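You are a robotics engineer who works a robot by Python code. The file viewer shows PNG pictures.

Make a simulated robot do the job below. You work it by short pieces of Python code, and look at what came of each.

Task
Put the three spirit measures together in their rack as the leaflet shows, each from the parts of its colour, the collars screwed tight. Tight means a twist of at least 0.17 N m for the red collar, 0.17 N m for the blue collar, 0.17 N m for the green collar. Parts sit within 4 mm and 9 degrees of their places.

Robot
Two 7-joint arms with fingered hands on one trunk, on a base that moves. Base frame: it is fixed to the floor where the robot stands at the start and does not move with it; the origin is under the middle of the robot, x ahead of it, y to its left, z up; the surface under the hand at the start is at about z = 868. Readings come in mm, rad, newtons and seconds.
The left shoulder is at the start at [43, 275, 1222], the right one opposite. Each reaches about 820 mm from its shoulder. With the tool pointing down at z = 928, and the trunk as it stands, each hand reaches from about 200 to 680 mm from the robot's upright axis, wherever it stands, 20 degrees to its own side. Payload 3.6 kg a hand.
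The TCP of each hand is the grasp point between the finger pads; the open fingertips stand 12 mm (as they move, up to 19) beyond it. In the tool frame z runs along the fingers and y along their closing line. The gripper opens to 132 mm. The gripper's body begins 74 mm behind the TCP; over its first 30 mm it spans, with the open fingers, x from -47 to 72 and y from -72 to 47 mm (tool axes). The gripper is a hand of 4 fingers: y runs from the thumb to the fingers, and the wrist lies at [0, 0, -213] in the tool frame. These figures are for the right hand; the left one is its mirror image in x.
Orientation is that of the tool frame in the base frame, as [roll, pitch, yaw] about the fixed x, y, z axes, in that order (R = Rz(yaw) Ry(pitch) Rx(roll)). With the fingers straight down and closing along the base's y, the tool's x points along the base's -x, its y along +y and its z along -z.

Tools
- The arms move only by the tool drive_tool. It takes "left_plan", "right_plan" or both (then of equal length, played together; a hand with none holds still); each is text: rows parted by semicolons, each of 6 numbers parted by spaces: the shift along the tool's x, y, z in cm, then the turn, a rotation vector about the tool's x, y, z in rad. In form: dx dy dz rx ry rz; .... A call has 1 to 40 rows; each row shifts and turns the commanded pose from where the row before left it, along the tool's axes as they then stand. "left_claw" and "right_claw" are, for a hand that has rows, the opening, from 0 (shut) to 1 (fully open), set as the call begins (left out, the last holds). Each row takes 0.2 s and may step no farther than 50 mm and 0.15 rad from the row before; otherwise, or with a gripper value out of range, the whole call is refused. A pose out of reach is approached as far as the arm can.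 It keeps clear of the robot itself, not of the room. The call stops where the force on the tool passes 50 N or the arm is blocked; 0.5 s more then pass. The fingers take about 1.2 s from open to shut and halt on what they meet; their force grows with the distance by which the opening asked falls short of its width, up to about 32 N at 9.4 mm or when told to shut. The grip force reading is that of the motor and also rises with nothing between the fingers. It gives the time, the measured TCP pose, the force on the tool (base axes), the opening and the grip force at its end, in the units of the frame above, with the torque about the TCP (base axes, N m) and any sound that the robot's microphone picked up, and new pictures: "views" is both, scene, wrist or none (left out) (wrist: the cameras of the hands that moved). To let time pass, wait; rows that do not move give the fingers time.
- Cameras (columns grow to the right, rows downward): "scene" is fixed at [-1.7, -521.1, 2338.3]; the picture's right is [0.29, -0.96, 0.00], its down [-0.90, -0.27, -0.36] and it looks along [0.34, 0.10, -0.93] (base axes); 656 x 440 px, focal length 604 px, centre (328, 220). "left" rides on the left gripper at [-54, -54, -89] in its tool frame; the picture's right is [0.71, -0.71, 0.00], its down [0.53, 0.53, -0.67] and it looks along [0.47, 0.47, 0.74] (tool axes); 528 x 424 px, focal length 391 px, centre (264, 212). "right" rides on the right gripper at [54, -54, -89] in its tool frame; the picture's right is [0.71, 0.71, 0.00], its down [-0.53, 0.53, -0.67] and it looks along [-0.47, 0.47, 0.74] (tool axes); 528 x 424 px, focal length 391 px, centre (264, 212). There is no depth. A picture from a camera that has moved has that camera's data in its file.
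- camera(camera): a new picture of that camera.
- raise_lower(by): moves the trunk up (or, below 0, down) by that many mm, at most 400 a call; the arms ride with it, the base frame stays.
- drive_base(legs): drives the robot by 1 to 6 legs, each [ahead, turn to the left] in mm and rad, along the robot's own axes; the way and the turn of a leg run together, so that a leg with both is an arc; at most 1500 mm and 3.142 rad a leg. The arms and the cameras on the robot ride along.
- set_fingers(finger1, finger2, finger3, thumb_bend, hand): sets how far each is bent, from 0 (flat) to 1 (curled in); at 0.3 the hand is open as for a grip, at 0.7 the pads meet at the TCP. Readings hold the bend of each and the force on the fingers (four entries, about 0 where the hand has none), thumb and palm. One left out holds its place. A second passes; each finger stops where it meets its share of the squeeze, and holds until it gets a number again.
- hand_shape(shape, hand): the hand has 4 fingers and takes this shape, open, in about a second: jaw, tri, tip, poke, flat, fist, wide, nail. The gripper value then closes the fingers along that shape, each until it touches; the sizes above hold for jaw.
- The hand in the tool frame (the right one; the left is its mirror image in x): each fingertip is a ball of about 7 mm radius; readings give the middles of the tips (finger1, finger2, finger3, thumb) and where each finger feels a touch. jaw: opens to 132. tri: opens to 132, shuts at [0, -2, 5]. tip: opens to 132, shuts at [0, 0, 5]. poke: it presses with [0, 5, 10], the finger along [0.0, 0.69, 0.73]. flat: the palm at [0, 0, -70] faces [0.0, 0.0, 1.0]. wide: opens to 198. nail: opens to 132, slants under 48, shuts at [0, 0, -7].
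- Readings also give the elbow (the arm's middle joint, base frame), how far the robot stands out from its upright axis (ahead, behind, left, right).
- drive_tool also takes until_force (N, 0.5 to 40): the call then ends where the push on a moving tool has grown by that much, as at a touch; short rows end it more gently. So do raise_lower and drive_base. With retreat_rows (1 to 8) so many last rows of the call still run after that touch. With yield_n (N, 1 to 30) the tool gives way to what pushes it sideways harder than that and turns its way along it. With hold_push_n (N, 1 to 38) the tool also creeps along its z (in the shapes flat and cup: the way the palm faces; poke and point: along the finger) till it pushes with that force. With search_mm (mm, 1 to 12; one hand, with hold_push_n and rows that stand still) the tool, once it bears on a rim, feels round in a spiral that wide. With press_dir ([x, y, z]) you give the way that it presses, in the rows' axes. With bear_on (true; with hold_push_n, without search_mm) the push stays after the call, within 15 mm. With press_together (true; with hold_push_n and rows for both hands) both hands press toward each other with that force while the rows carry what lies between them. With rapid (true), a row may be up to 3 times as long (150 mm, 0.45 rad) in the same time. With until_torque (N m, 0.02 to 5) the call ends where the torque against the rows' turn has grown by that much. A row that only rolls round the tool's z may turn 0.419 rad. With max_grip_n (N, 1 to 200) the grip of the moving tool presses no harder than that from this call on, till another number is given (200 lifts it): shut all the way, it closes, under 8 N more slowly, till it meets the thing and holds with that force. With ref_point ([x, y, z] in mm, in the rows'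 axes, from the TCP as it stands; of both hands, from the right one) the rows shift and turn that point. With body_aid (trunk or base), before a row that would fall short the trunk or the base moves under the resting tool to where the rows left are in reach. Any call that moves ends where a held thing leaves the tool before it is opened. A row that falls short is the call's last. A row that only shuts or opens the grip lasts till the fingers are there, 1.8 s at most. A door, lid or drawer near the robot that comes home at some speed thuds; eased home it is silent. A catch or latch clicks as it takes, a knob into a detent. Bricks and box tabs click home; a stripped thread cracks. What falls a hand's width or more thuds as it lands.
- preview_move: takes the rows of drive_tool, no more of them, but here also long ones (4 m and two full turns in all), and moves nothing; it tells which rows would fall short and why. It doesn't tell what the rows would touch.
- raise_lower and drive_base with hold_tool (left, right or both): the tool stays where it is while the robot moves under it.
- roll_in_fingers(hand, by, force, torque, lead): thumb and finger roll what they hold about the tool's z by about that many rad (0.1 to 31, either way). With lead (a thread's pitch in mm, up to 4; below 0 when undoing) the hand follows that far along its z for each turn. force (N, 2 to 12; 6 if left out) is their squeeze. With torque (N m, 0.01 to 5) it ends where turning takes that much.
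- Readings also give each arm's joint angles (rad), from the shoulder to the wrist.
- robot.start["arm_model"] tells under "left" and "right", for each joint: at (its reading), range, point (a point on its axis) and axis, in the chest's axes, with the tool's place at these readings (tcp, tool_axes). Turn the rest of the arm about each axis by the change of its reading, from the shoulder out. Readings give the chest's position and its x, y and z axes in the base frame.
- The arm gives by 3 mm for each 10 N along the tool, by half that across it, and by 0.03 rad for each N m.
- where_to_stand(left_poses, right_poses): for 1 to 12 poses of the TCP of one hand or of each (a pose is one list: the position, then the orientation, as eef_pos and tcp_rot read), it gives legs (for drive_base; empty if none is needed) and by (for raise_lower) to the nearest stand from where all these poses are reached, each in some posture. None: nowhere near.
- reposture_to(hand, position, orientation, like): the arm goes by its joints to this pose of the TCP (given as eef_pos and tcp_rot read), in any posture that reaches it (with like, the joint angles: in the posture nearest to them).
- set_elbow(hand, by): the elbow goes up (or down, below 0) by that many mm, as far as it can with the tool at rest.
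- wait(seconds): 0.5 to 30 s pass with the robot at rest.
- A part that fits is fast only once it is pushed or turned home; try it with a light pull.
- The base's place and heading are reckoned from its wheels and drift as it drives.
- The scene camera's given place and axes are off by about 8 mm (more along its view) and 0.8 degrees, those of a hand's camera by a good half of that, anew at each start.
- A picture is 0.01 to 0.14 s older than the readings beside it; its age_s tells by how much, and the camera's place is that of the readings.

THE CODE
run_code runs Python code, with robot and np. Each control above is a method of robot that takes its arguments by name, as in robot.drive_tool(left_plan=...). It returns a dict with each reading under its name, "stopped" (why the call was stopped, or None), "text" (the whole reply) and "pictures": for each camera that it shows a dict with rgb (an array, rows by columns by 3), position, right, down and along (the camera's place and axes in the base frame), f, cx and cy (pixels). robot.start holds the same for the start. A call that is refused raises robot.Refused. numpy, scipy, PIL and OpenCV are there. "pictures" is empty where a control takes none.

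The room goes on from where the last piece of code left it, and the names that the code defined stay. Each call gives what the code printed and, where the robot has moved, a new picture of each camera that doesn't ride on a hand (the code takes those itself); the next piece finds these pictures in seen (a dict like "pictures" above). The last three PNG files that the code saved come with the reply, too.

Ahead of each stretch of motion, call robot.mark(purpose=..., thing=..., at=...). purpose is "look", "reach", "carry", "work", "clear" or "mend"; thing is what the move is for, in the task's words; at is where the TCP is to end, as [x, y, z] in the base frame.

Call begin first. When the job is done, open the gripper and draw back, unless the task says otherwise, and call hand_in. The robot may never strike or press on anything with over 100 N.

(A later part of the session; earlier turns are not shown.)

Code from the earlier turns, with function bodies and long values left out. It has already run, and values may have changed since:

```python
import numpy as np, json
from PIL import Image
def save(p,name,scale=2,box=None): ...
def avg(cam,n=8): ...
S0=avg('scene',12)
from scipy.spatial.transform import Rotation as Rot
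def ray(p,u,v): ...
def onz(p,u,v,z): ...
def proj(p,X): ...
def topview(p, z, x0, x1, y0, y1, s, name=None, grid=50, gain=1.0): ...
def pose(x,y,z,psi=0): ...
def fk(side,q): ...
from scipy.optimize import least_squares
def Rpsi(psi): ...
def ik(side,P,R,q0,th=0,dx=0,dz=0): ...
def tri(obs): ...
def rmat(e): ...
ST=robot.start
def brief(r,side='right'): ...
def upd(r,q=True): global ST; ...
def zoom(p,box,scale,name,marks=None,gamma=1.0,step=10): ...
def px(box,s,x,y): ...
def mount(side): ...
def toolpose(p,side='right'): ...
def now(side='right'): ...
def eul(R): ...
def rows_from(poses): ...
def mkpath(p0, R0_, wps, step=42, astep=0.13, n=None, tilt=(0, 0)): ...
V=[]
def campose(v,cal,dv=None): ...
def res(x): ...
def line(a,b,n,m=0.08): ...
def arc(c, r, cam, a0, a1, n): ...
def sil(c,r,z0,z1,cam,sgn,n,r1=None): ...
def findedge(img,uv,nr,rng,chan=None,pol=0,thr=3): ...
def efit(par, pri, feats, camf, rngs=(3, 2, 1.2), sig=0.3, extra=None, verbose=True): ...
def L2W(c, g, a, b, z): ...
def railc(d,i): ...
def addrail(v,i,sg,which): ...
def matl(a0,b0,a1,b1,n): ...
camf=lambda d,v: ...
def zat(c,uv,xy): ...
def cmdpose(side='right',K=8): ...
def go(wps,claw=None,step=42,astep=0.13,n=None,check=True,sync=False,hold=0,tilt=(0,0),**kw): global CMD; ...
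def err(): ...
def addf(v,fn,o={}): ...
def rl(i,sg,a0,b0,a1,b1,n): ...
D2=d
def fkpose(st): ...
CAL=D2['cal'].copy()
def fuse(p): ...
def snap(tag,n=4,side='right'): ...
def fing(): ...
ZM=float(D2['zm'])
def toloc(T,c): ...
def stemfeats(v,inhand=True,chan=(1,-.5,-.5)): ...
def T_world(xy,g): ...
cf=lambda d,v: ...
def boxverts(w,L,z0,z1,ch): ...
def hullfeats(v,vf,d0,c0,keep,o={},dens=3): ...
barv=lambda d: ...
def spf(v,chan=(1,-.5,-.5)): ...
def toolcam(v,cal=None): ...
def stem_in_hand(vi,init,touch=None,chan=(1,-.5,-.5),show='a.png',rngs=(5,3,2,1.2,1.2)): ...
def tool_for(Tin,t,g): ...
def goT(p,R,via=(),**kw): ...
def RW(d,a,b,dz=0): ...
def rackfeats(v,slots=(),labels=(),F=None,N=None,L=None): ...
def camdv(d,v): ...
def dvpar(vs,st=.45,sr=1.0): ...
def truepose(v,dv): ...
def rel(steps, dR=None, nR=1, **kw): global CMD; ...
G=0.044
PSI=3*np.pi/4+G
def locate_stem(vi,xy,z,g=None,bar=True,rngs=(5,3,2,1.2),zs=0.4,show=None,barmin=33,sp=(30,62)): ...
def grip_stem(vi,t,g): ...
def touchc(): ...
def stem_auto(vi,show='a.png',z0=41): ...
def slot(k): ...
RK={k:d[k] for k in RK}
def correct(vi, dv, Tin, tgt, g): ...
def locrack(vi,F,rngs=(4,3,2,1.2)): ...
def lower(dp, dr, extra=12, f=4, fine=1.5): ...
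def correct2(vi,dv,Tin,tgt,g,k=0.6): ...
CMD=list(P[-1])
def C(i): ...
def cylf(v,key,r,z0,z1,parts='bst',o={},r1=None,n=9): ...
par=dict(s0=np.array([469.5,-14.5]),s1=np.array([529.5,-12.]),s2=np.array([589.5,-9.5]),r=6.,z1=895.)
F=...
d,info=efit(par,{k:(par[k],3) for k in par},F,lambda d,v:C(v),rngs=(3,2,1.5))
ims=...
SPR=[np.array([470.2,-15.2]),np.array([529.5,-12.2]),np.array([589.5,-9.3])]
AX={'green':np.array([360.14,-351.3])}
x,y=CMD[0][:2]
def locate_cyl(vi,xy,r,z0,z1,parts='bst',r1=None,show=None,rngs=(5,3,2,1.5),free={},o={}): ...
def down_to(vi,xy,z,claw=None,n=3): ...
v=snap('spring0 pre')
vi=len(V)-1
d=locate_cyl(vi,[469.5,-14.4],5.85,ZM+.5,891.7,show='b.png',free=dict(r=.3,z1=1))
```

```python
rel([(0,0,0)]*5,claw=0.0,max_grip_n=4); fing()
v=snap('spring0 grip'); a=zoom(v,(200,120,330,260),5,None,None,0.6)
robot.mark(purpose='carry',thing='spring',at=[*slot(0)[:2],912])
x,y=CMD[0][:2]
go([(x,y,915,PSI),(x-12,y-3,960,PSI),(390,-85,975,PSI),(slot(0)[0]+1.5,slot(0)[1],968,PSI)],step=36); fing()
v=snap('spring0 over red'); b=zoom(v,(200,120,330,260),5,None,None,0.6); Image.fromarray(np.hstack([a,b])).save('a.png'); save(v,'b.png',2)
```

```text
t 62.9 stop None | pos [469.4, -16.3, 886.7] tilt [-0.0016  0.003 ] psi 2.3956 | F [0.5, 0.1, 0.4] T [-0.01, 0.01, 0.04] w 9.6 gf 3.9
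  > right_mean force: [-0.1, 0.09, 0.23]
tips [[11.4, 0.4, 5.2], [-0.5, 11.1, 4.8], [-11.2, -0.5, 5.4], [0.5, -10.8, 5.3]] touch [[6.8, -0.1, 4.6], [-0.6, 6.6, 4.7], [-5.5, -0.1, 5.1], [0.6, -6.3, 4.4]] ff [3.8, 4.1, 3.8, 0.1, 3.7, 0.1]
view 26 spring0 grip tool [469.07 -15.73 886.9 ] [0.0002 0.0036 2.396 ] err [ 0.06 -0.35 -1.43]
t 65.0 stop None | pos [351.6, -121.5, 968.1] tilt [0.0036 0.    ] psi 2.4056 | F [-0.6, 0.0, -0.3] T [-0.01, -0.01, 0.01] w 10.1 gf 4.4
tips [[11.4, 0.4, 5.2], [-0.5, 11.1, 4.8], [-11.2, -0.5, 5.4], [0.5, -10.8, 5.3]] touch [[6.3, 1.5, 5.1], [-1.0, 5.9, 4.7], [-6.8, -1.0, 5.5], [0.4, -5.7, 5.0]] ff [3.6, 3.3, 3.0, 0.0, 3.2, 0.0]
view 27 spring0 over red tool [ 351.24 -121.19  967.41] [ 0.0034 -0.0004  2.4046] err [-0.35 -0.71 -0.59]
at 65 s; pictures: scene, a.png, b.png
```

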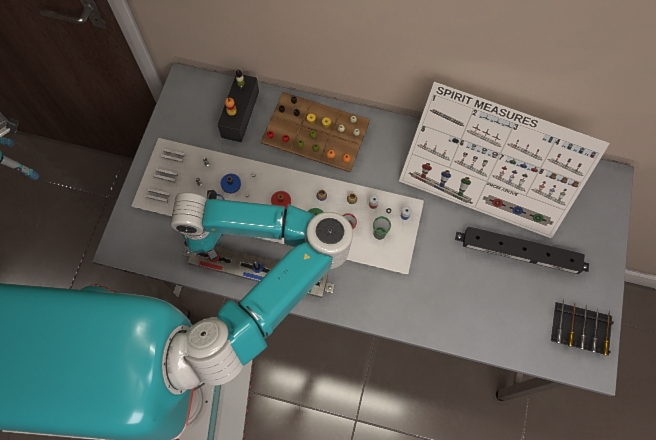

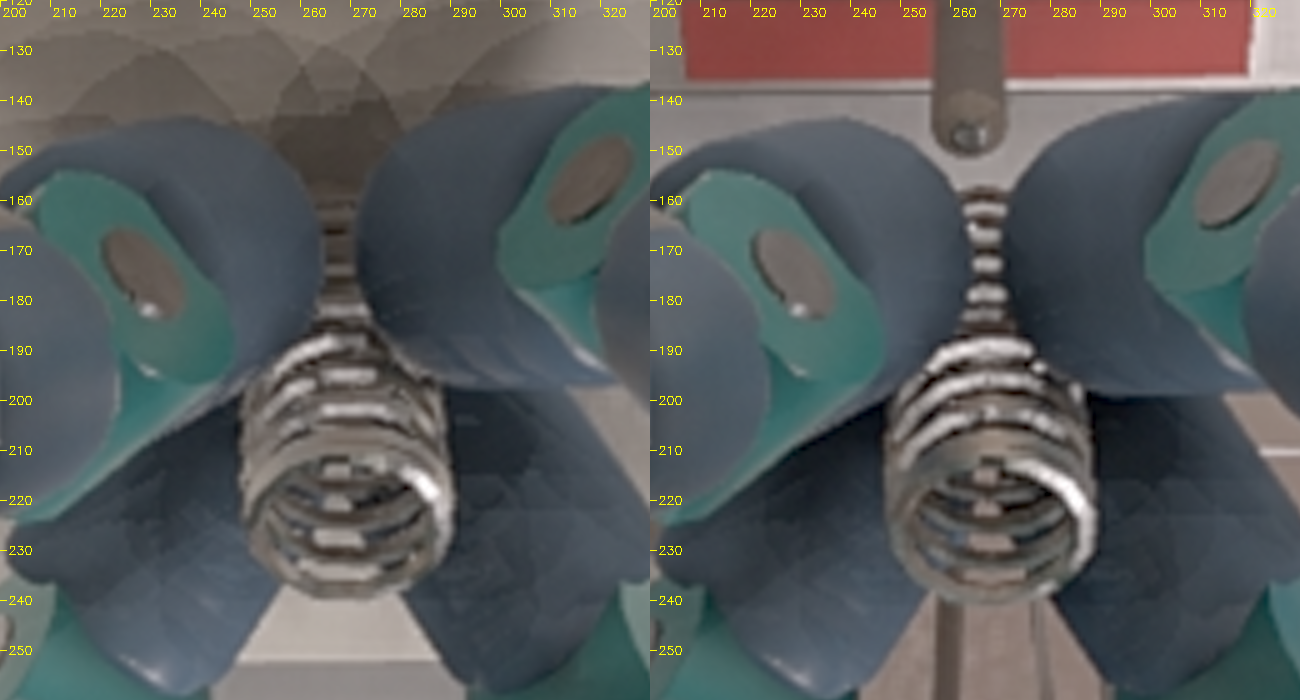

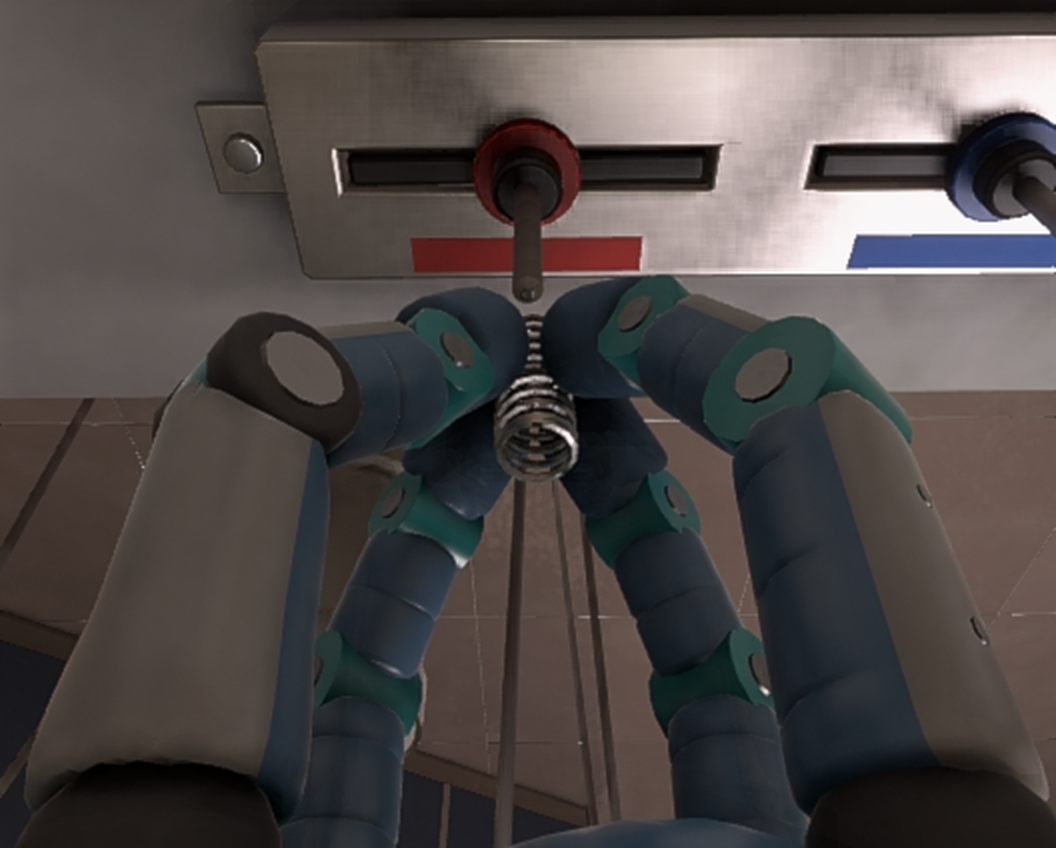

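```python
vi=len(V)-1
dv=locrack(vi,rackfeats(vi,[(0,'LR'),(1,'L')],[(0,'LR'),(1,'FNL')],F=(50,-110),N=(-45,-130),L=(25,-25))+[(vi,lambda d,c,b=b,a=a:line(RW(d,a*28,d[b]),RW(d,a*8,d[b]),7),{}) for b in('lb0','lb1') for a in(1,-1)])
t,g=locate_stem(vi,slot(0)[:2],863.0,bar=False,zs=0.3); print(slot(0)); AX['red']=t[:2]
FLIP=np.diag([-1.,1,-1])
def part_in_hand(vi,feat,H,zb,touch,rngs=(3,2,1.2),show=None,zs=1.5,ts=0.03,tsig=0.5,extra_par={},extra_pri={},init=None):
    # part frame: z up from its bottom; zb = tool z of its bottom
    v=V[vi]; tc=toolcam(v)
    Tt=lambda d:(d['t'],FLIP@Rot.from_rotvec([*d['r'],0]).as_matrix())
    par=dict(t=np.r_[touch[:2],zb],r=np.zeros(2),**extra_par)
    pri=dict(t=(par['t'].copy(),np.array([3,3,zs])),r=(0,ts),**extra_pri)
    if init is not None: par['t']=np.array(init[:3],float); par['r']=np.array(init[3:5],float)
    def ex(d,cams):
        t,R=Tt(d); s=(touch[2]-t[2])/R[2,2]; return ((t+R[:,2]*s)[:2]-touch[:2])/tsig
    d,info=efit(par,pri,feat,lambda d,_:toloc(Tt(d),tc),rngs=rngs,extra=ex)
    t,R=Tt(d); print('bottom',t.round(2),info['sd']['t'].round(2),'tilt',d['r'].round(4),info['sd']['r'].round(4),'top',(t+R[:,2]*H).round(2),'touch',touch.round(2),{k:np.round(d[k],2) for k in extra_par})
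    if show:
        m=info['marks'][0][0]; x0,y0=m.min(0)-15; x1,y1=m.max(0)+15
        zoom(v,(x0,y0,x1,y1),min(800/(x1-x0),700/(y1-y0)),show,info['marks'][0],0.6)
    return Tt(d)
SPF=[(0,lambda d,c:arc([0,0,27],5.95,c,-100,100,21),{}),(0,lambda d,c:arc([0,0,0.6],5.95,c,172,188,3),{})]+[(0,lambda d,c,a=a:sil([0,0],5.95,21,26,c,a,5),{}) for a in(1,-1)]
T=part_in_hand(vi,SPF,27,22,touchc(),show='a.png')
def offs(vi,T,xy,z):
    tp,tR=truepose(V[vi],V[vi].get('dv',np.zeros(6))); b=tp+tR@T[0]; ax=tR@T[1][:,2]
    print('part bottom',b.round(2),'axis',ax.round(4),'target',np.round(xy,2)); return np.r_[xy,z]-b,ax
dp,ax=offs(vi,T,AX['red'],929)
```

```text
n 123 med|r| 0.174 rms 0.263 cost 53.1
dv [ 0.24  0.09 -0.09 -1.84 -0.63 -5.78]
n 54 med|r| 0.306 rms 0.352 cost 24.3
stem at [ 349.55 -120.58  862.74] [0.18 0.03 0.28] g 0.044
[ 350.08769398 -120.47719131  873.1751266 ]
n 30 med|r| 0.253 rms 0.43 cost 17.7
bottom [-1.15  0.56 22.63] [0.25 0.28 0.34] tilt [ 0.0174 -0.0417] [0.0101 0.0105] top [-0.02  0.09 -4.35] touch [-0.25  0.1   5.08] {}
part bottom [ 350.2  -120.83  944.7 ] axis [ 0.0445 -0.0113  0.9989] target [ 349.55 -120.58]
at 65 s; pictures: a.png
```

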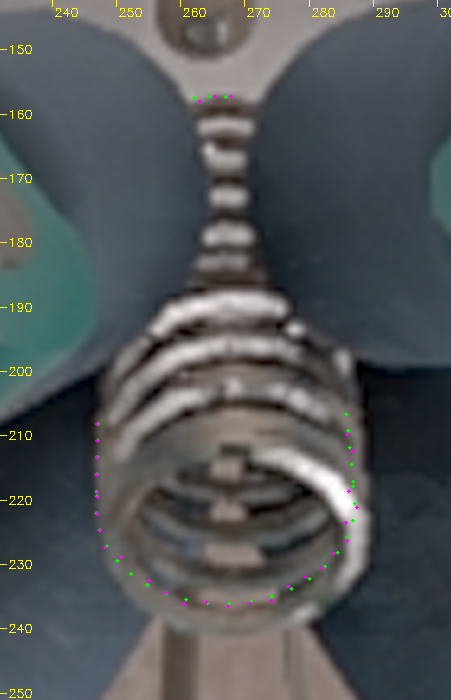

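```python
SPF=[(0,lambda d,c:arc([0,0,28],6.05,c,-100,100,21),{}),(0,lambda d,c:arc([0,0,0.6],6.05,c,172,188,3),{})]+[(0,lambda d,c,a=a:sil([0,0],6.05,22,27,c,a,5),{}) for a in(1,-1)]
T=part_in_hand(vi,SPF,28,22,touchc(),show='a.png',init=[-0.3,0.7,22.3,0,0],rngs=(2,1.2))
dp,ax=offs(vi,T,AX['red'],929); print(dp)
```

```text
n 33 med|r| 0.231 rms 0.452 cost 19.8
bottom [ 0.19  0.3  20.73] [0.26 0.24 0.31] tilt [ 0.0222 -0.0205] [0.0093 0.0098] top [ 0.77 -0.32 -7.26] touch [-0.25  0.1   5.08] {}
part bottom [ 351.37 -121.54  946.59] axis [0.0321 0.0066 0.9995] target [ 349.55 -120.58]
[ -1.82029618   0.96220046 -17.59359614]
at 65 s; pictures: a.png
```

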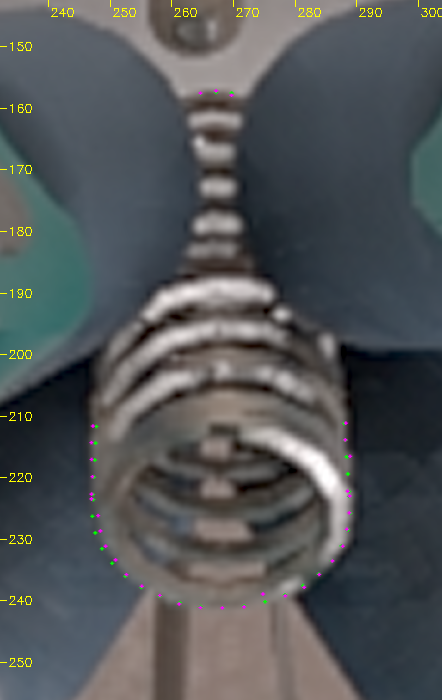

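```python
def thread(dp,travel,f=2.0,over=4,dR=None,slow=2.5,fast=5):
    # dp: shift that brings the part's bottom onto the tip; travel: from the tip to its seat
    h=-dp[2]-3; st=[(dp[0]*.6,dp[1]*.6,-h*.35),(dp[0]*.4,dp[1]*.4,-h*.35),(0,0,-h*.3)]
    st+=[(0,0,-slow)]*4; rest=travel+3-4*slow-4
    if rest>0:
        n=int(np.ceil(rest/fast)); st+=[(0,0,-rest/n)]*n
    st+=[(0,0,-1.5)]*int(np.ceil((4+min(rest,0)+over)/1.5))
    return rel(st,dR=dR,nR=2,until_force=f)
thread(np.array([-1.5,0.8,-16.8]),929-886.3); fing()
v=snap('spring on red'); print('bottom',v['tp'][2]-21.5); save(v,'a.png',2)
```

```text
t 69.5 stop stopped in row 20 (right hand): the force on the tool changed by as much as was asked; the commanded pose now lies on the row's line, as far along as the tool got | pos [350.4, -119.8, 907.4] tilt [0.0036 0.    ] psi 2.4056 | F [0.4, 0.3, 2.6] T [0.0, 0.02, 0.01] w 9.6 gf 3.9
  > stopped in row 20 (right hand): the force on the tool changed by as much as was asked; the commanded pose now lies on the row's line, as far along as the tool got
tips [[11.4, 0.4, 5.2], [-0.5, 11.1, 4.8], [-11.2, -0.5, 5.4], [0.5, -10.8, 5.3]] touch [[6.5, 1.5, 5.3], [-1.4, 6.1, 4.9], [-5.9, -1.0, 4.8], [1.6, -5.6, 3.6]] ff [3.9, 3.4, 3.7, 0.0, 3.3, 0.0]
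view 28 spring on red tool [ 350.12 -119.18  906.96] [ 0.0043 -0.0006  2.4045] err None
bottom 885.4645007198833
at 69 s; pictures: scene, a.png
```

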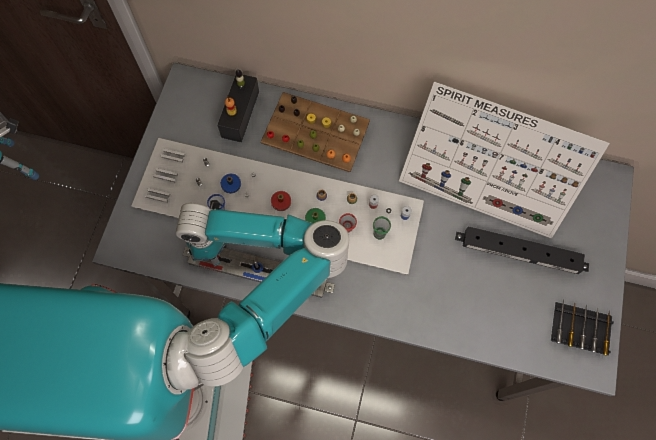

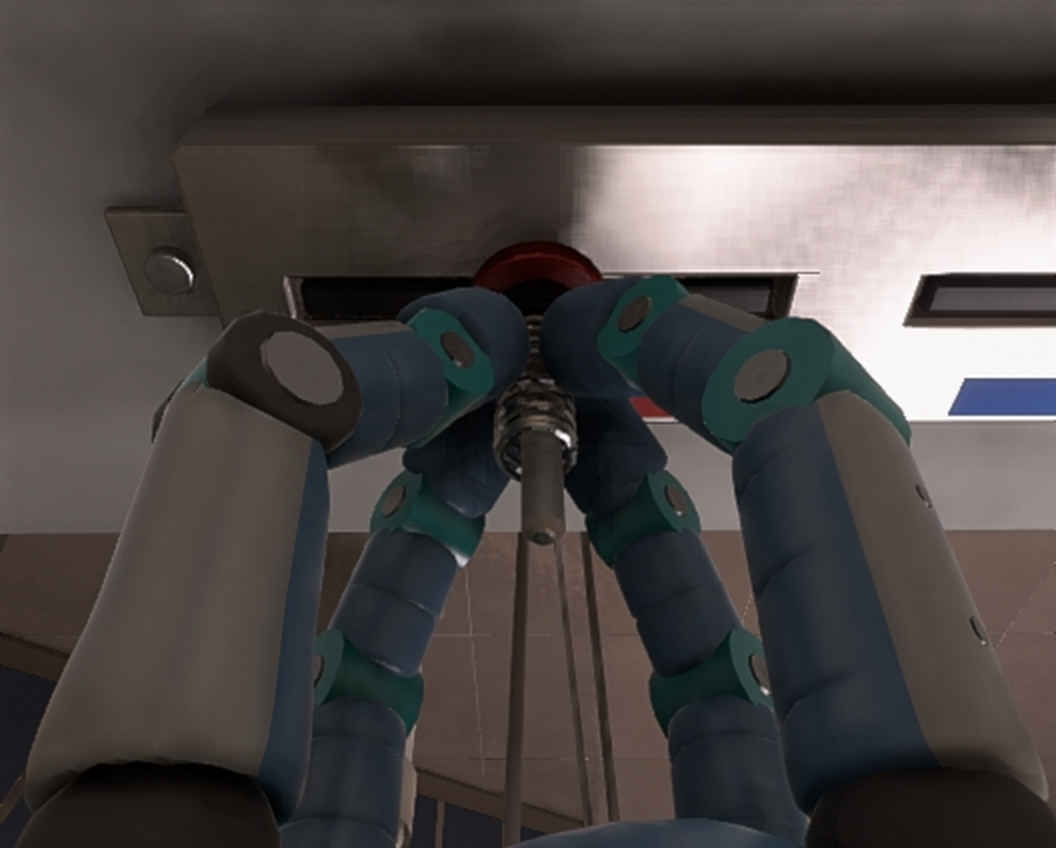

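```python
EB=np.array([-0.4,0.45])
def aim(vi,dxy):
    # commanded xy shift that should give the true shift dxy after a descent
    tp=V[vi]['tp']+(V[vi]['dv'][:3] if 'dv' in V[vi] else 0); e=(tp-CMD[0])[:2]
    return np.array(dxy[:2])+e-(0.25*e+0.75*EB)
def down_to(vi,xy,z,claw=None,n=3):
    tp=V[vi]['tp']+(V[vi]['dv'][:3] if 'dv' in V[vi] else 0); dp=np.r_[aim(vi,np.array(xy)-tp[:2]),z+0.7-CMD[0][2]]
    wl={3:(.6,.4,0),4:(.5,.4,.1,0)}[n]; wz={3:(.33,.4,.27),4:(.2,.3,.3,.2)}[n]
    return rel([(dp[0]*a,dp[1]*a,dp[2]*b) for a,b in zip(wl,wz)],**({} if claw is None else dict(claw=claw)))
def rackall(vi,k):
    F=rackfeats(vi,[(k,'LR')]+([(k+1,'L')] if k<2 else [])+([(k-1,'R')] if k>0 else []),[(k,'LR')]+([(k+1,'L')] if k<2 else [])+([(k-1,'R')] if k>0 else []),F=(min(50,-k*115+95),max(-280,-k*115-95)))
    return F+[(vi,lambda d,c,b=b,a=a:line(RW(d,-k*d['P']+a*28,d[b]),RW(d,-k*d['P']+a*8,d[b]),7),{}) for b in('lb0','lb1') for a in(1,-1)]
COL=['red','blue','green']
def spring(i,k):
    robot.mark(purpose='clear',thing='spring',at=[*V[-1]['tp'][:2],950])
    rel([(0,0,0)]*2,claw=0.22); x,y=CMD[0][:2]; S=SPR[i]
    robot.mark(purpose='reach',thing='spring',at=[*S,888])
    go([(x,y,948,PSI),(x+25,y+20,972,PSI),(S[0]-14,S[1]-8,962,PSI),(S[0]+.4,S[1]-.4,922,PSI)],step=40)
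    snap('spring above'); vi=len(V)-1
    d=locate_cyl(vi,S,5.85,ZM+.5,891.7,free=dict(r=.3,z1=1)); assert np.linalg.norm(d['c']-S)<2.5
    down_to(vi,0.6*d['c']+0.4*S,887.5,claw=0.15)
    rel([(0,0,0)]*5,claw=0.0,max_grip_n=4); fing(); assert 7<ST['right_width']<13
    zb=ST['right_eef_pos'][2]-ZM-1
    s1=slot(k); robot.mark(purpose='carry',thing='spring',at=[*s1[:2],908]); x,y=CMD[0][:2]
    go([(x,y,915,PSI),(x-10,y-6,965,PSI),(s1[0]+45,s1[1]+50,978,PSI),(s1[0]+.6,s1[1]-.4,966,PSI)],step=38); fing()
    v=snap('spring over'); vi=len(V)-1; save(v,'b.png',1.5)
    locrack(vi,rackall(vi,k),rngs=(5,3,2,1.2)); t,g=locate_stem(vi,s1[:2],863.0,bar=False,zs=0.3); print(s1); AX[COL[k]]=t[:2]
    T=part_in_hand(vi,SPF,28,zb,touchc(),show='a.png',init=[*touchc()[:2],zb-0.7,0,0],rngs=(3,2,1.2))
    dp,ax=offs(vi,T,t[:2],929); print(dp,aim(vi,dp)); return vi,T,dp
vi,T,dp=spring(1,1)
```

```text
t 70.8 stop None | pos [350.0, -120.1, 906.9] tilt [ 0.0046 -0.001 ] psi 2.4026 | F [1.2, -0.1, 0.2] T [0.02, 0.0, 0.0] w 29.5 gf 0.1
  > right_mean force: [0.23, -0.18, 0.62]
t 73.5 stop None | pos [530.1, -10.9, 920.1] tilt [ 0.0036 -0.001 ] psi 2.4046 | F [-0.5, -1.0, -0.9] T [-0.03, -0.02, 0.01] w 29.8 gf 0.0
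view 29 spring above tool [529.24 -10.85 920.35] [ 0.0041 -0.0009  2.4043] err [-0.66  1.75 -1.65]
n 47 med|r| 0.188 rms 0.454 cost 25.3
{'c': array([529.  , -12.01]), 'r': np.float64(5.94), 'z1': np.float64(890.33), 'r1': np.float64(5.94)} [0.1  0.03]
t 74.6 stop None | pos [528.6, -12.8, 886.6] tilt [0.0056 0.001 ] psi 2.4026 | F [-0.3, -0.2, -0.1] T [-0.01, -0.01, 0.04] w 20.8 gf 0.1
t 76.7 stop None | pos [528.3, -12.8, 886.9] tilt [0.0036 0.001 ] psi 2.4026 | F [-0.4, -0.4, 0.3] T [0.0, 0.01, 0.0] w 8.4 gf 4.1
  > right_mean force: [-0.12, -0.11, 0.17]
tips [[12.6, -0.7, 4.8], [0.6, 10.9, 6.2], [-11.1, -0.7, 5.1], [0.0, -10.6, 5.2]] touch [[6.9, -0.4, 5.0], [0.6, 6.0, 5.7], [-6.1, 0.1, 4.7], [0.7, -7.2, 5.4]] ff [3.4, 3.7, 2.3, 0.0, 3.6, 0.0]
t 79.4 stop None | pos [355.7, -235.7, 965.6] tilt [0.0026 0.002 ] psi 2.4046 | F [-0.2, 0.3, 0.3] T [-0.02, 0.02, 0.0] w 8.5 gf 3.7
tips [[10.8, -0.6, 4.7], [0.6, 10.9, 6.2], [-9.6, -0.1, 4.8], [0.0, -10.6, 5.2]] touch [[7.9, 1.1, 5.0], [0.2, 5.6, 5.5], [-5.7, -0.8, 5.2], [1.6, -6.2, 4.3]] ff [3.9, 3.5, 2.8, 0.0, 3.6, 0.0]
view 30 spring over tool [ 355.66 -234.79  965.79] [0.0022 0.0002 2.4043] err [-0.05  1.17 -0.21]
n 88 med|r| 0.189 rms 0.29 cost 29.9
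dv [-0.03 -0.86  0.35  0.37  0.04 -0.87]
n 51 med|r| 0.253 rms 0.343 cost 21.6
stem at [ 354.92 -235.55  862.79] [0.18 0.03 0.28] g 0.044
[ 355.10897679 -235.55492396  873.1751266 ]
n 34 med|r| 0.224 rms 0.306 cost 12.7
bottom [ 0.87 -0.06 20.44] [0.24 0.22 0.28] tilt [ 0.0208 -0.0375] [0.0087 0.0088] top [ 1.92 -0.64 -7.54] touch [ 1.1 -0.3  5. ] {}
part bottom [ 356.28 -236.21  945.7 ] axis [ 0.0431 -0.0085  0.999 ] target [ 354.92 -235.55]
[ -1.35556123   0.66000492 -16.69951259] [-1.11970757  0.55678945]
at 79 s; pictures: scene, b.png, a.png
```

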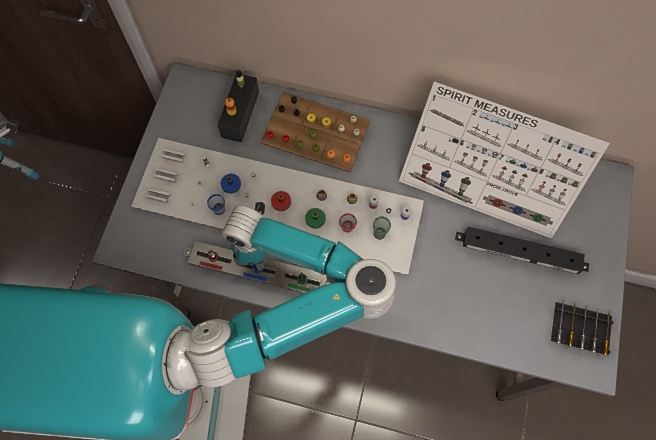

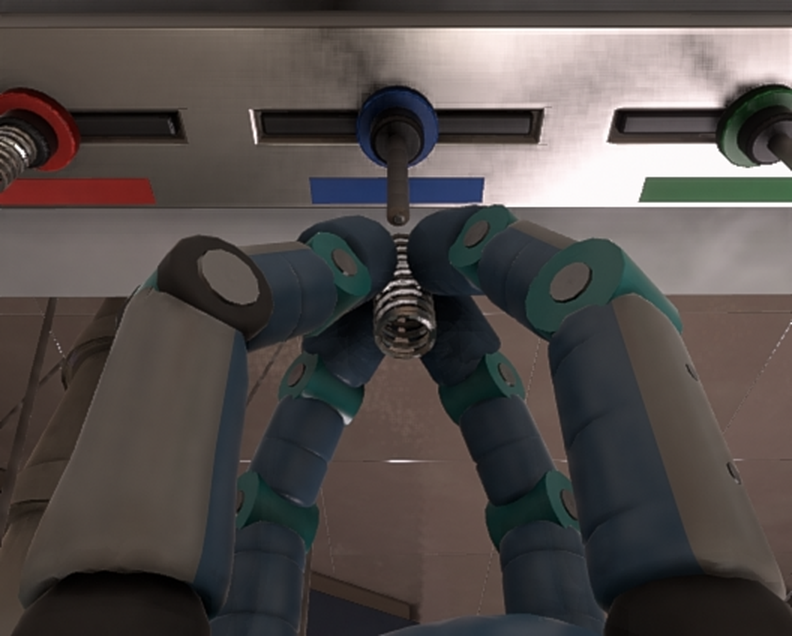

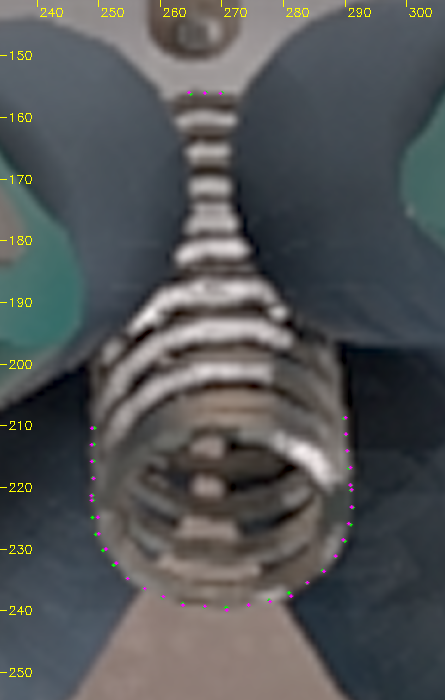

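```python
thread(np.r_[aim(vi,dp),dp[2]],929-886.3); v=snap('spring on blue'); zb=v['tp'][2]-T[0][2]; print('bottom',zb); save(v,'c.png',1.5)
assert abs(zb-886.2)<2
vi,T,dp=spring(2,2)
```

```text
t 83.6 stop stopped in row 19 (right hand): the force on the tool changed by as much as was asked; the commanded pose now lies on the row's line, as far along as the tool got | pos [354.7, -235.1, 906.4] tilt [0.0026 0.    ] psi 2.4026 | F [0.4, -1.6, 1.9] T [-0.02, -0.01, -0.02] w 8.9 gf 4.3
  > stopped in row 19 (right hand): the force on the tool changed by as much as was asked; the commanded pose now lies on the row's line, as far along as the tool got
view 31 spring on blue tool [ 354.01 -234.66  906.69] [ 0.0034 -0.0004  2.4029] err None
bottom 886.2499950067574
t 84.9 stop None | pos [354.2, -235.4, 906.4] tilt [0.0026 0.    ] psi 2.4046 | F [0.7, -0.2, -0.6] T [-0.01, 0.02, 0.01] w 28.6 gf 0.0
  > right_mean force: [0.1, -0.07, 0.58]
t 87.8 stop None | pos [588.1, -9.5, 920.9] tilt [0.0046 0.    ] psi 2.4046 | F [-0.5, 0.4, -0.5] T [0.02, -0.02, 0.01] w 28.7 gf 0.0
view 32 spring above tool [587.45  -9.66 921.27] [ 0.0057 -0.0016  2.4037] err [-2.45  0.04 -0.73]
n 47 med|r| 0.322 rms 0.596 cost 36.4
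{'c': array([589.33,  -9.26]), 'r': np.float64(5.85), 'z1': np.float64(892.14), 'r1': np.float64(5.84)} [0.1  0.03]
t 88.9 stop None | pos [587.9, -8.2, 888.6] tilt [0.0046 0.    ] psi 2.4056 | F [0.5, 0.8, -0.2] T [0.0, 0.03, -0.01] w 20.6 gf 0.1
t 90.6 stop None | pos [587.8, -8.0, 889.0] tilt [0.0036 0.001 ] psi 2.4066 | F [-1.2, -0.4, 0.7] T [0.01, 0.01, 0.01] w 8.3 gf 4.1
  > right_mean force: [-0.01, -0.14, 0.28]
tips [[11.9, 0.4, 5.3], [0.2, 10.9, 6.0], [-11.8, -0.1, 6.7], [0.2, -11.1, 5.2]] touch [[7.1, 0.3, 5.0], [-0.1, 6.5, 5.9], [-5.8, 0.3, 5.5], [0.7, -5.6, 5.5]] ff [4.0, 4.0, 3.6, 0.1, 3.9, 0.0]
t 94.5 stop None | pos [362.2, -351.3, 966.3] tilt [0.0036 0.001 ] psi 2.4066 | F [0.4, 0.3, -0.1] T [-0.02, -0.03, 0.02] w 7.0 gf 4.2
tips [[11.9, 0.4, 5.3], [-0.4, 10.6, 5.4], [-9.4, 0.1, 5.6], [0.0, -10.7, 5.8]] touch [[6.8, 0.8, 5.2], [-1.6, 5.9, 6.0], [-6.1, -1.5, 4.8], [0.6, -6.9, 6.5]] ff [3.7, 3.6, 3.1, 0.0, 3.6, 0.0]
view 33 spring over tool [ 361.37 -350.74  966.53] [ 0.0036 -0.      2.4056] err [0.64 0.3  0.53]
n 78 med|r| 0.138 rms 0.212 cost 17.2
dv [ 0.04 -0.95  0.47  0.11 -0.65 -1.37]
n 50 med|r| 0.228 rms 0.366 cost 20.6
stem at [ 360.3  -351.42  862.93] [0.18 0.03 0.28] g 0.044
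[ 360.1302596 -350.6326566  873.1751266]
n 33 med|r| 0.153 rms 0.388 cost 16.8
bottom [ 1.12 -0.   21.93] [0.24 0.23 0.31] tilt [0.0534 0.0123] [0.0097 0.0085] top [ 0.77 -1.5  -6.02] touch [ 0.35 -0.5   5.62] {}
part bottom [ 362.2  -352.49  945.06] axis [0.0286 0.0503 0.9983] target [ 360.3  -351.42]
[ -1.90477311   1.06810483 -16.0621436 ] [-1.09359731  0.23937406]
at 95 s; pictures: scene, c.png, b.png, a.png
```

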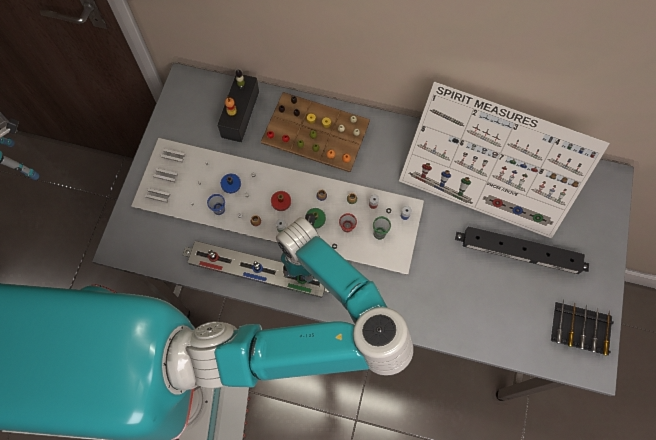

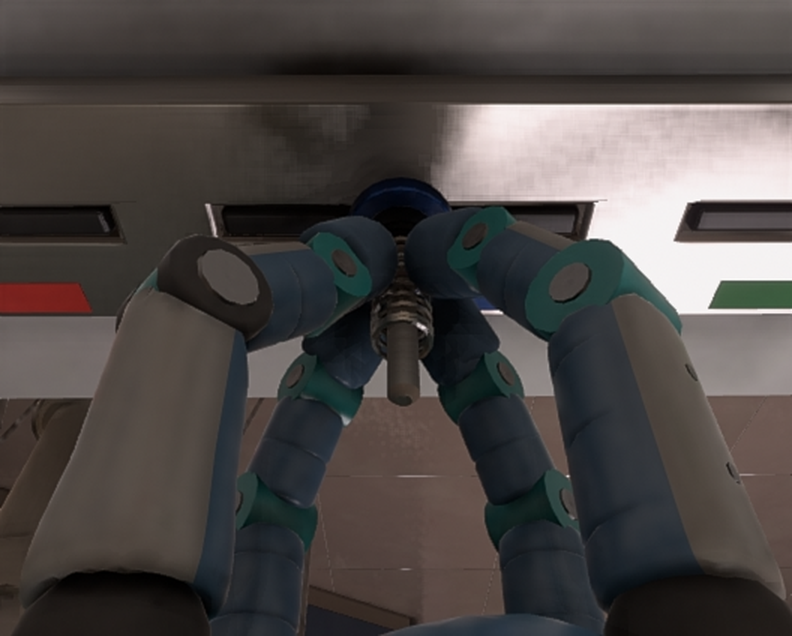

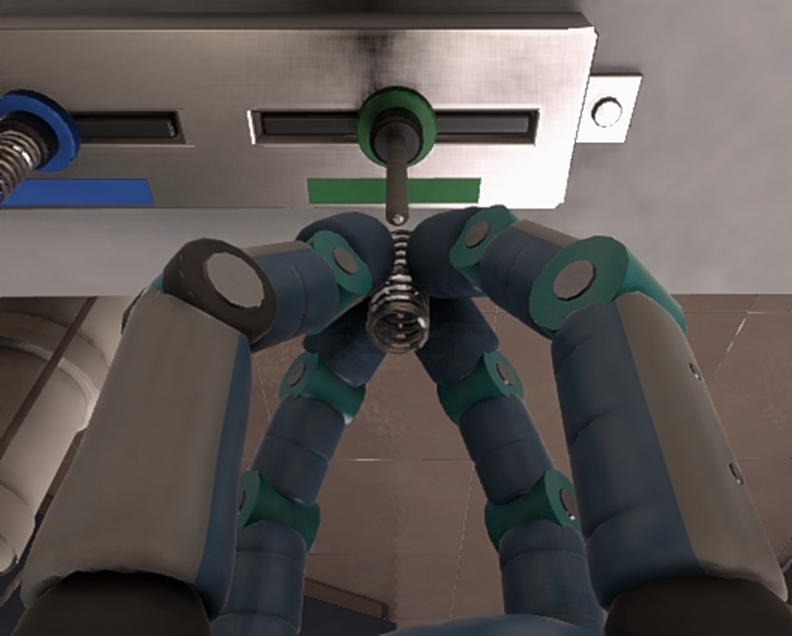

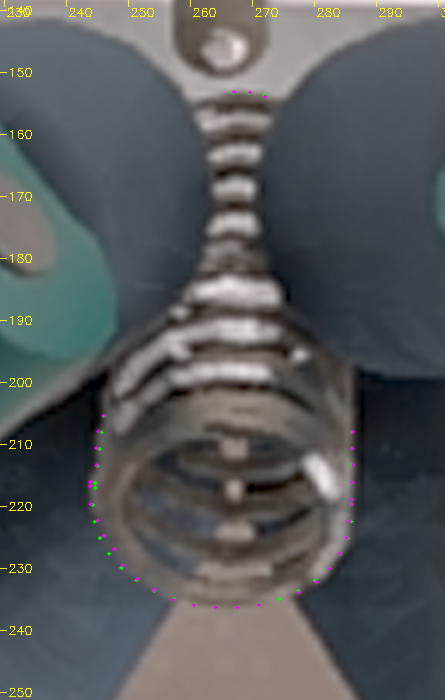

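```python
thread(np.r_[aim(vi,dp),dp[2]],929-886.3); v=snap('spring on green'); zb=v['tp'][2]-T[0][2]; print('bottom',zb); save(v,'c.png',1.5)
S2=avg('scene',10); zoom(S2,(240,180,425,260),8,'a.png',None,0.8)
```

```text
t 98.6 stop stopped in row 18 (right hand): the force on the tool changed by as much as was asked; the commanded pose now lies on the row's line, as far along as the tool got | pos [360.5, -351.6, 908.3] tilt [0.0036 0.001 ] psi 2.4066 | F [1.0, 0.3, 2.0] T [0.0, 0.01, 0.03] w 8.2 gf 3.7
  > stopped in row 18 (right hand): the force on the tool changed by as much as was asked; the commanded pose now lies on the row's line, as far along as the tool got
view 34 spring on green tool [ 360.3  -351.55  908.5 ] [ 0.004  -0.      2.4067] err None
bottom 886.5652763806829
at 99 s; pictures: scene, c.png, a.png
```

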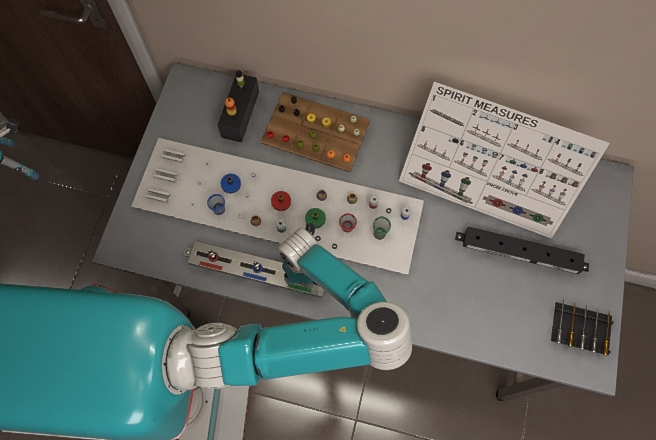

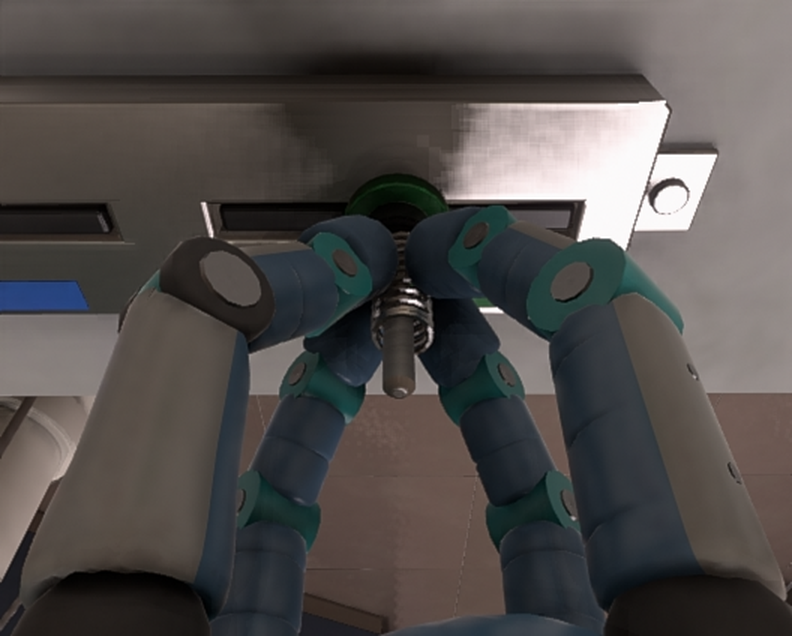

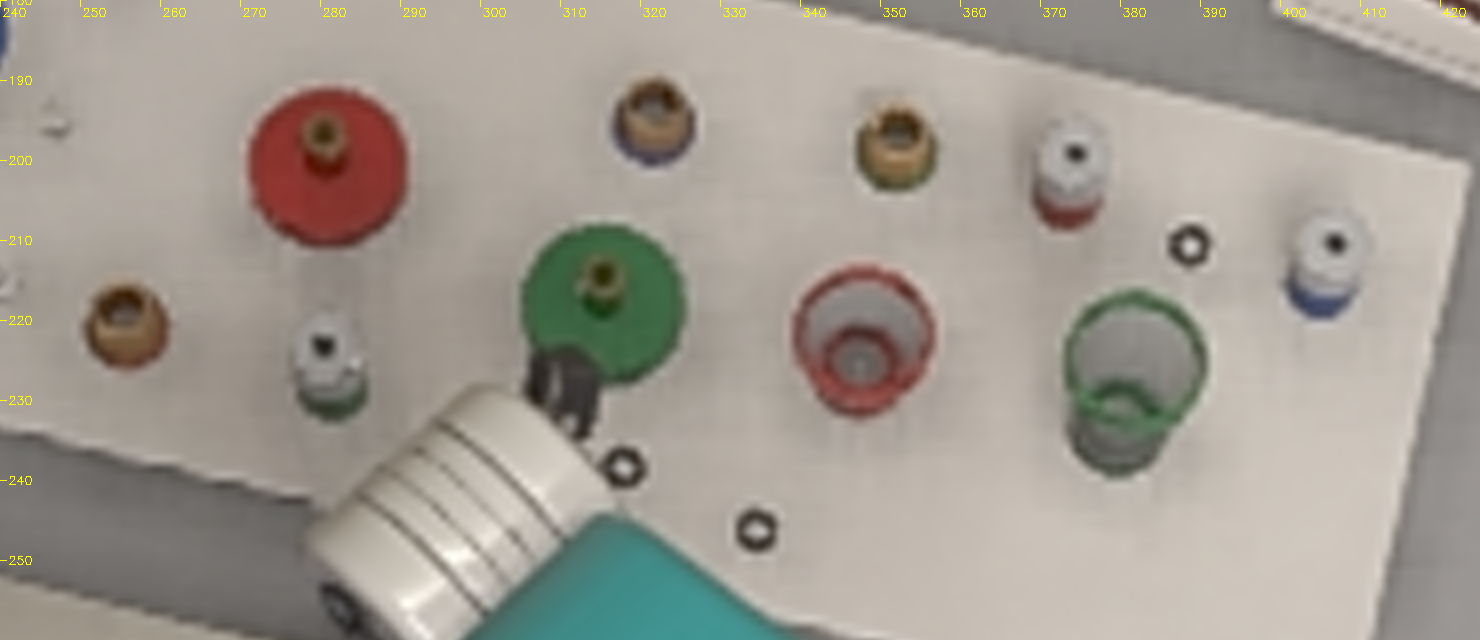

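```python
def scam(d,img):
    Rc=np.stack([S0['right'],S0['down'],S0['along']],1); Rc=Rot.from_rotvec(d['sr']/1000).as_matrix()@Rc
    return dict(position=S0['position']+d['st'],right=Rc[:,0],down=Rc[:,1],along=Rc[:,2],f=S0['f'],cx=S0['cx'],cy=S0['cy'],rgb=img['rgb'])
rc=np.array([585.6,85.3]); M=D2['mat']
pts=[(L2W(rc,G,M[2],M[0],ZM),px((130,130),12,341,93)),(L2W(rc,G,M[2],M[1],ZM),px((130,130),12,15,917)),
 (RW(RK,0,-23.2),px((110,125),7,707,983)),(RW(RK,-RK['P'],-23.2),px((110,125),7,1015,1061)),(RW(RK,-2*RK['P'],-23.2),px((240,140),7,417,1035)),
 ([585.6,85.3,879],px((130,130),12,508,293)),([466.3,79.9,879],px((130,130),12,322,773))]
def f(x):
    c=scam(dict(st=x[:3],sr=x[3:]),S0); return np.r_[np.concatenate([(proj(c,P)-uv)/.3 for P,uv in pts]),x[:3]/10,x[3:]/12]
s=least_squares(f,np.zeros(6)); print(s.x.round(1),s.fun.round(1))
par=dict(st=s.x[:3],sr=s.x[3:],mr=-685.)
F=[(v,lambda d,c,fn=fn:fn(RK,c),o) for v,fn,o in rackfeats(0,[],[(0,'FNLR'),(1,'FNLR'),(2,'FNLR')],N=(50,-280),L=(25,-25))]
ml=lambda a0,b0,a1,b1,n:(lambda d,c:line(L2W(rc,G,a0,b0,ZM),L2W(rc,G,a1,b1,ZM),n,0.02))
F+=[(2,ml(55,M[0],-660,M[0],40),{}),(2,ml(55,M[1],-300,M[1],25),{}),(0,ml(-600,M[1],-670,M[1],10),{}),(2,ml(M[2],40,M[2],-160,15),{})]
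d,info=efit(par,dict(st=(0,10),sr=(0,12),mr=(-685,10)),F,lambda d,v:scam(d,{0:S0,2:S2}[v]),rngs=(2,1.2,1)); print(d); SC=d
cS=scam(SC,S2); Z=lambda x,y:px((240,180),8,x,y)
PARTS={}
for k,b,t_ in [('sleeve red',(1068,197),(1075,154)),('sleeve blue',(1320,286),(1335,243)),('sleeve green',(332,387),(324,345)),('glass red',(857,372),(865,333)),('glass green',(1117,432),(1136,359)),('cork red',(128,329),(123,305)),('cork blue',(654,126),(655,100)),('cork green',(897,151),(899,126)),('collar red',(329,176),(323,133)),('collar green',(604,312),(603,274)),('ring0',(624,468),(624,466)),('ring1',(756,531),(756,529)),('ring2',(1190,246),(1190,244))]:
    B=onz(cS,*Z(*b),ZM+(1.5 if 'ring' in k else 0)); PARTS[k]=B[:2]; print(k,B.round(1),'top',zat(cS,Z(*t_),B[:2]).round(1))
for k,b,t_ in [('glass blue',(763,590),(745,543)),('collar blue',(848,415),(835,380))]:
    B=onz(cS,*px((110,125),7,*b),ZM); PARTS[k]=B[:2]; print(k,B.round(1),'top',zat(cS,px((110,125),7,*t_),B[:2]).round(1))
```

```text
[ 3.7  2.  -4.4 -5.6  2.8  3.2] [ 0.   0.6 -0.2  0.2 -0.2  0.4 -0.1  0.1  0.  -0.3 -0.2 -0.2  0.6 -0.8  0.4  0.2 -0.4 -0.5  0.2  0.3]
n 224 med|r| 0.151 rms 0.233 cost 51.2
{'st': array([6.53129392, 8.77451439, 1.61564664]), 'sr': array([-10.9128103 ,   5.05970312,   3.78462445]), 'mr': np.float64(-685.0)}
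sleeve red [ 609.2 -468.6  864.7] top 901.5
sleeve blue [ 603.1 -555.7  864.7] top 903.2
sleeve green [ 475.6 -258.3  864.7] top 904.3
glass red [ 530.2 -419.3  864.7] top 901.7
glass green [ 535.  -505.4  864.7] top 933.7
cork red [ 475.2 -188.6  864.7] top 886.4
cork blue [ 593.6 -331.1  864.7] top 886.7
cork green [ 608.5 -410.3  864.7] top 886.0
collar red [ 545.2 -234.1  864.7] top 901.3
collar green [ 526.1 -334.7  864.7] top 899.3
ring0 [ 476.3 -356.9  866.2] top 868.2
ring1 [ 468.3 -403.5  866.2] top 868.2
ring2 [ 603.7 -511.5  866.2] top 867.8
glass blue [478.2 -85.3 864.7] top 910.6
collar blue [554.6 -91.2 864.7] top 897.2
at 99 s; pictures: none, as the robot has not moved
```

```python
robot.mark(purpose='clear',thing='spring',at=[360,-351,950])
rel([(0,0,0)]*2,claw=0.32); x,y=CMD[0][:2]; S=PARTS['sleeve green']
robot.mark(purpose='reach',thing='green sleeve',at=[*S,898])
go([(x,y,948,PSI),(x+25,y+20,965,PSI),(S[0]-14,S[1]-10,960,PSI),(S[0]+.4,S[1]-.4,938,PSI)],step=40)
v=snap('green sleeve above'); vi=len(V)-1; save(v,'b.png',2)
d=locate_cyl(vi,S,12,ZM+.5,904,free=dict(r=1,z1=3),show='a.png',rngs=(6,4,2,1.5))
```

```text
t 100.2 stop None | pos [360.7, -350.4, 907.2] tilt [0.0036 0.001 ] psi 2.4066 | F [-0.3, -0.9, -0.1] T [0.04, -0.03, -0.01] w 41.3 gf 0.0
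  > right_mean force: [0.09, -0.03, 0.47]
t 102.2 stop None | pos [475.4, -259.3, 938.0] tilt [0.0046 0.001 ] psi 2.4066 | F [0.0, -0.1, 0.4] T [0.0, 0.0, 0.01] w 41.7 gf 0.1
view 35 green sleeve above tool [ 474.81 -259.33  937.33] [0.0052 0.0001 2.4058] err [-1.19 -0.68 -0.67]
n 45 med|r| 0.217 rms 0.539 cost 29.7
{'c': array([ 474.19, -258.64]), 'r': np.float64(11.94), 'z1': np.float64(904.09), 'r1': np.float64(11.95)} [0.1  0.03]
at 102 s; pictures: scene, b.png, a.png
```

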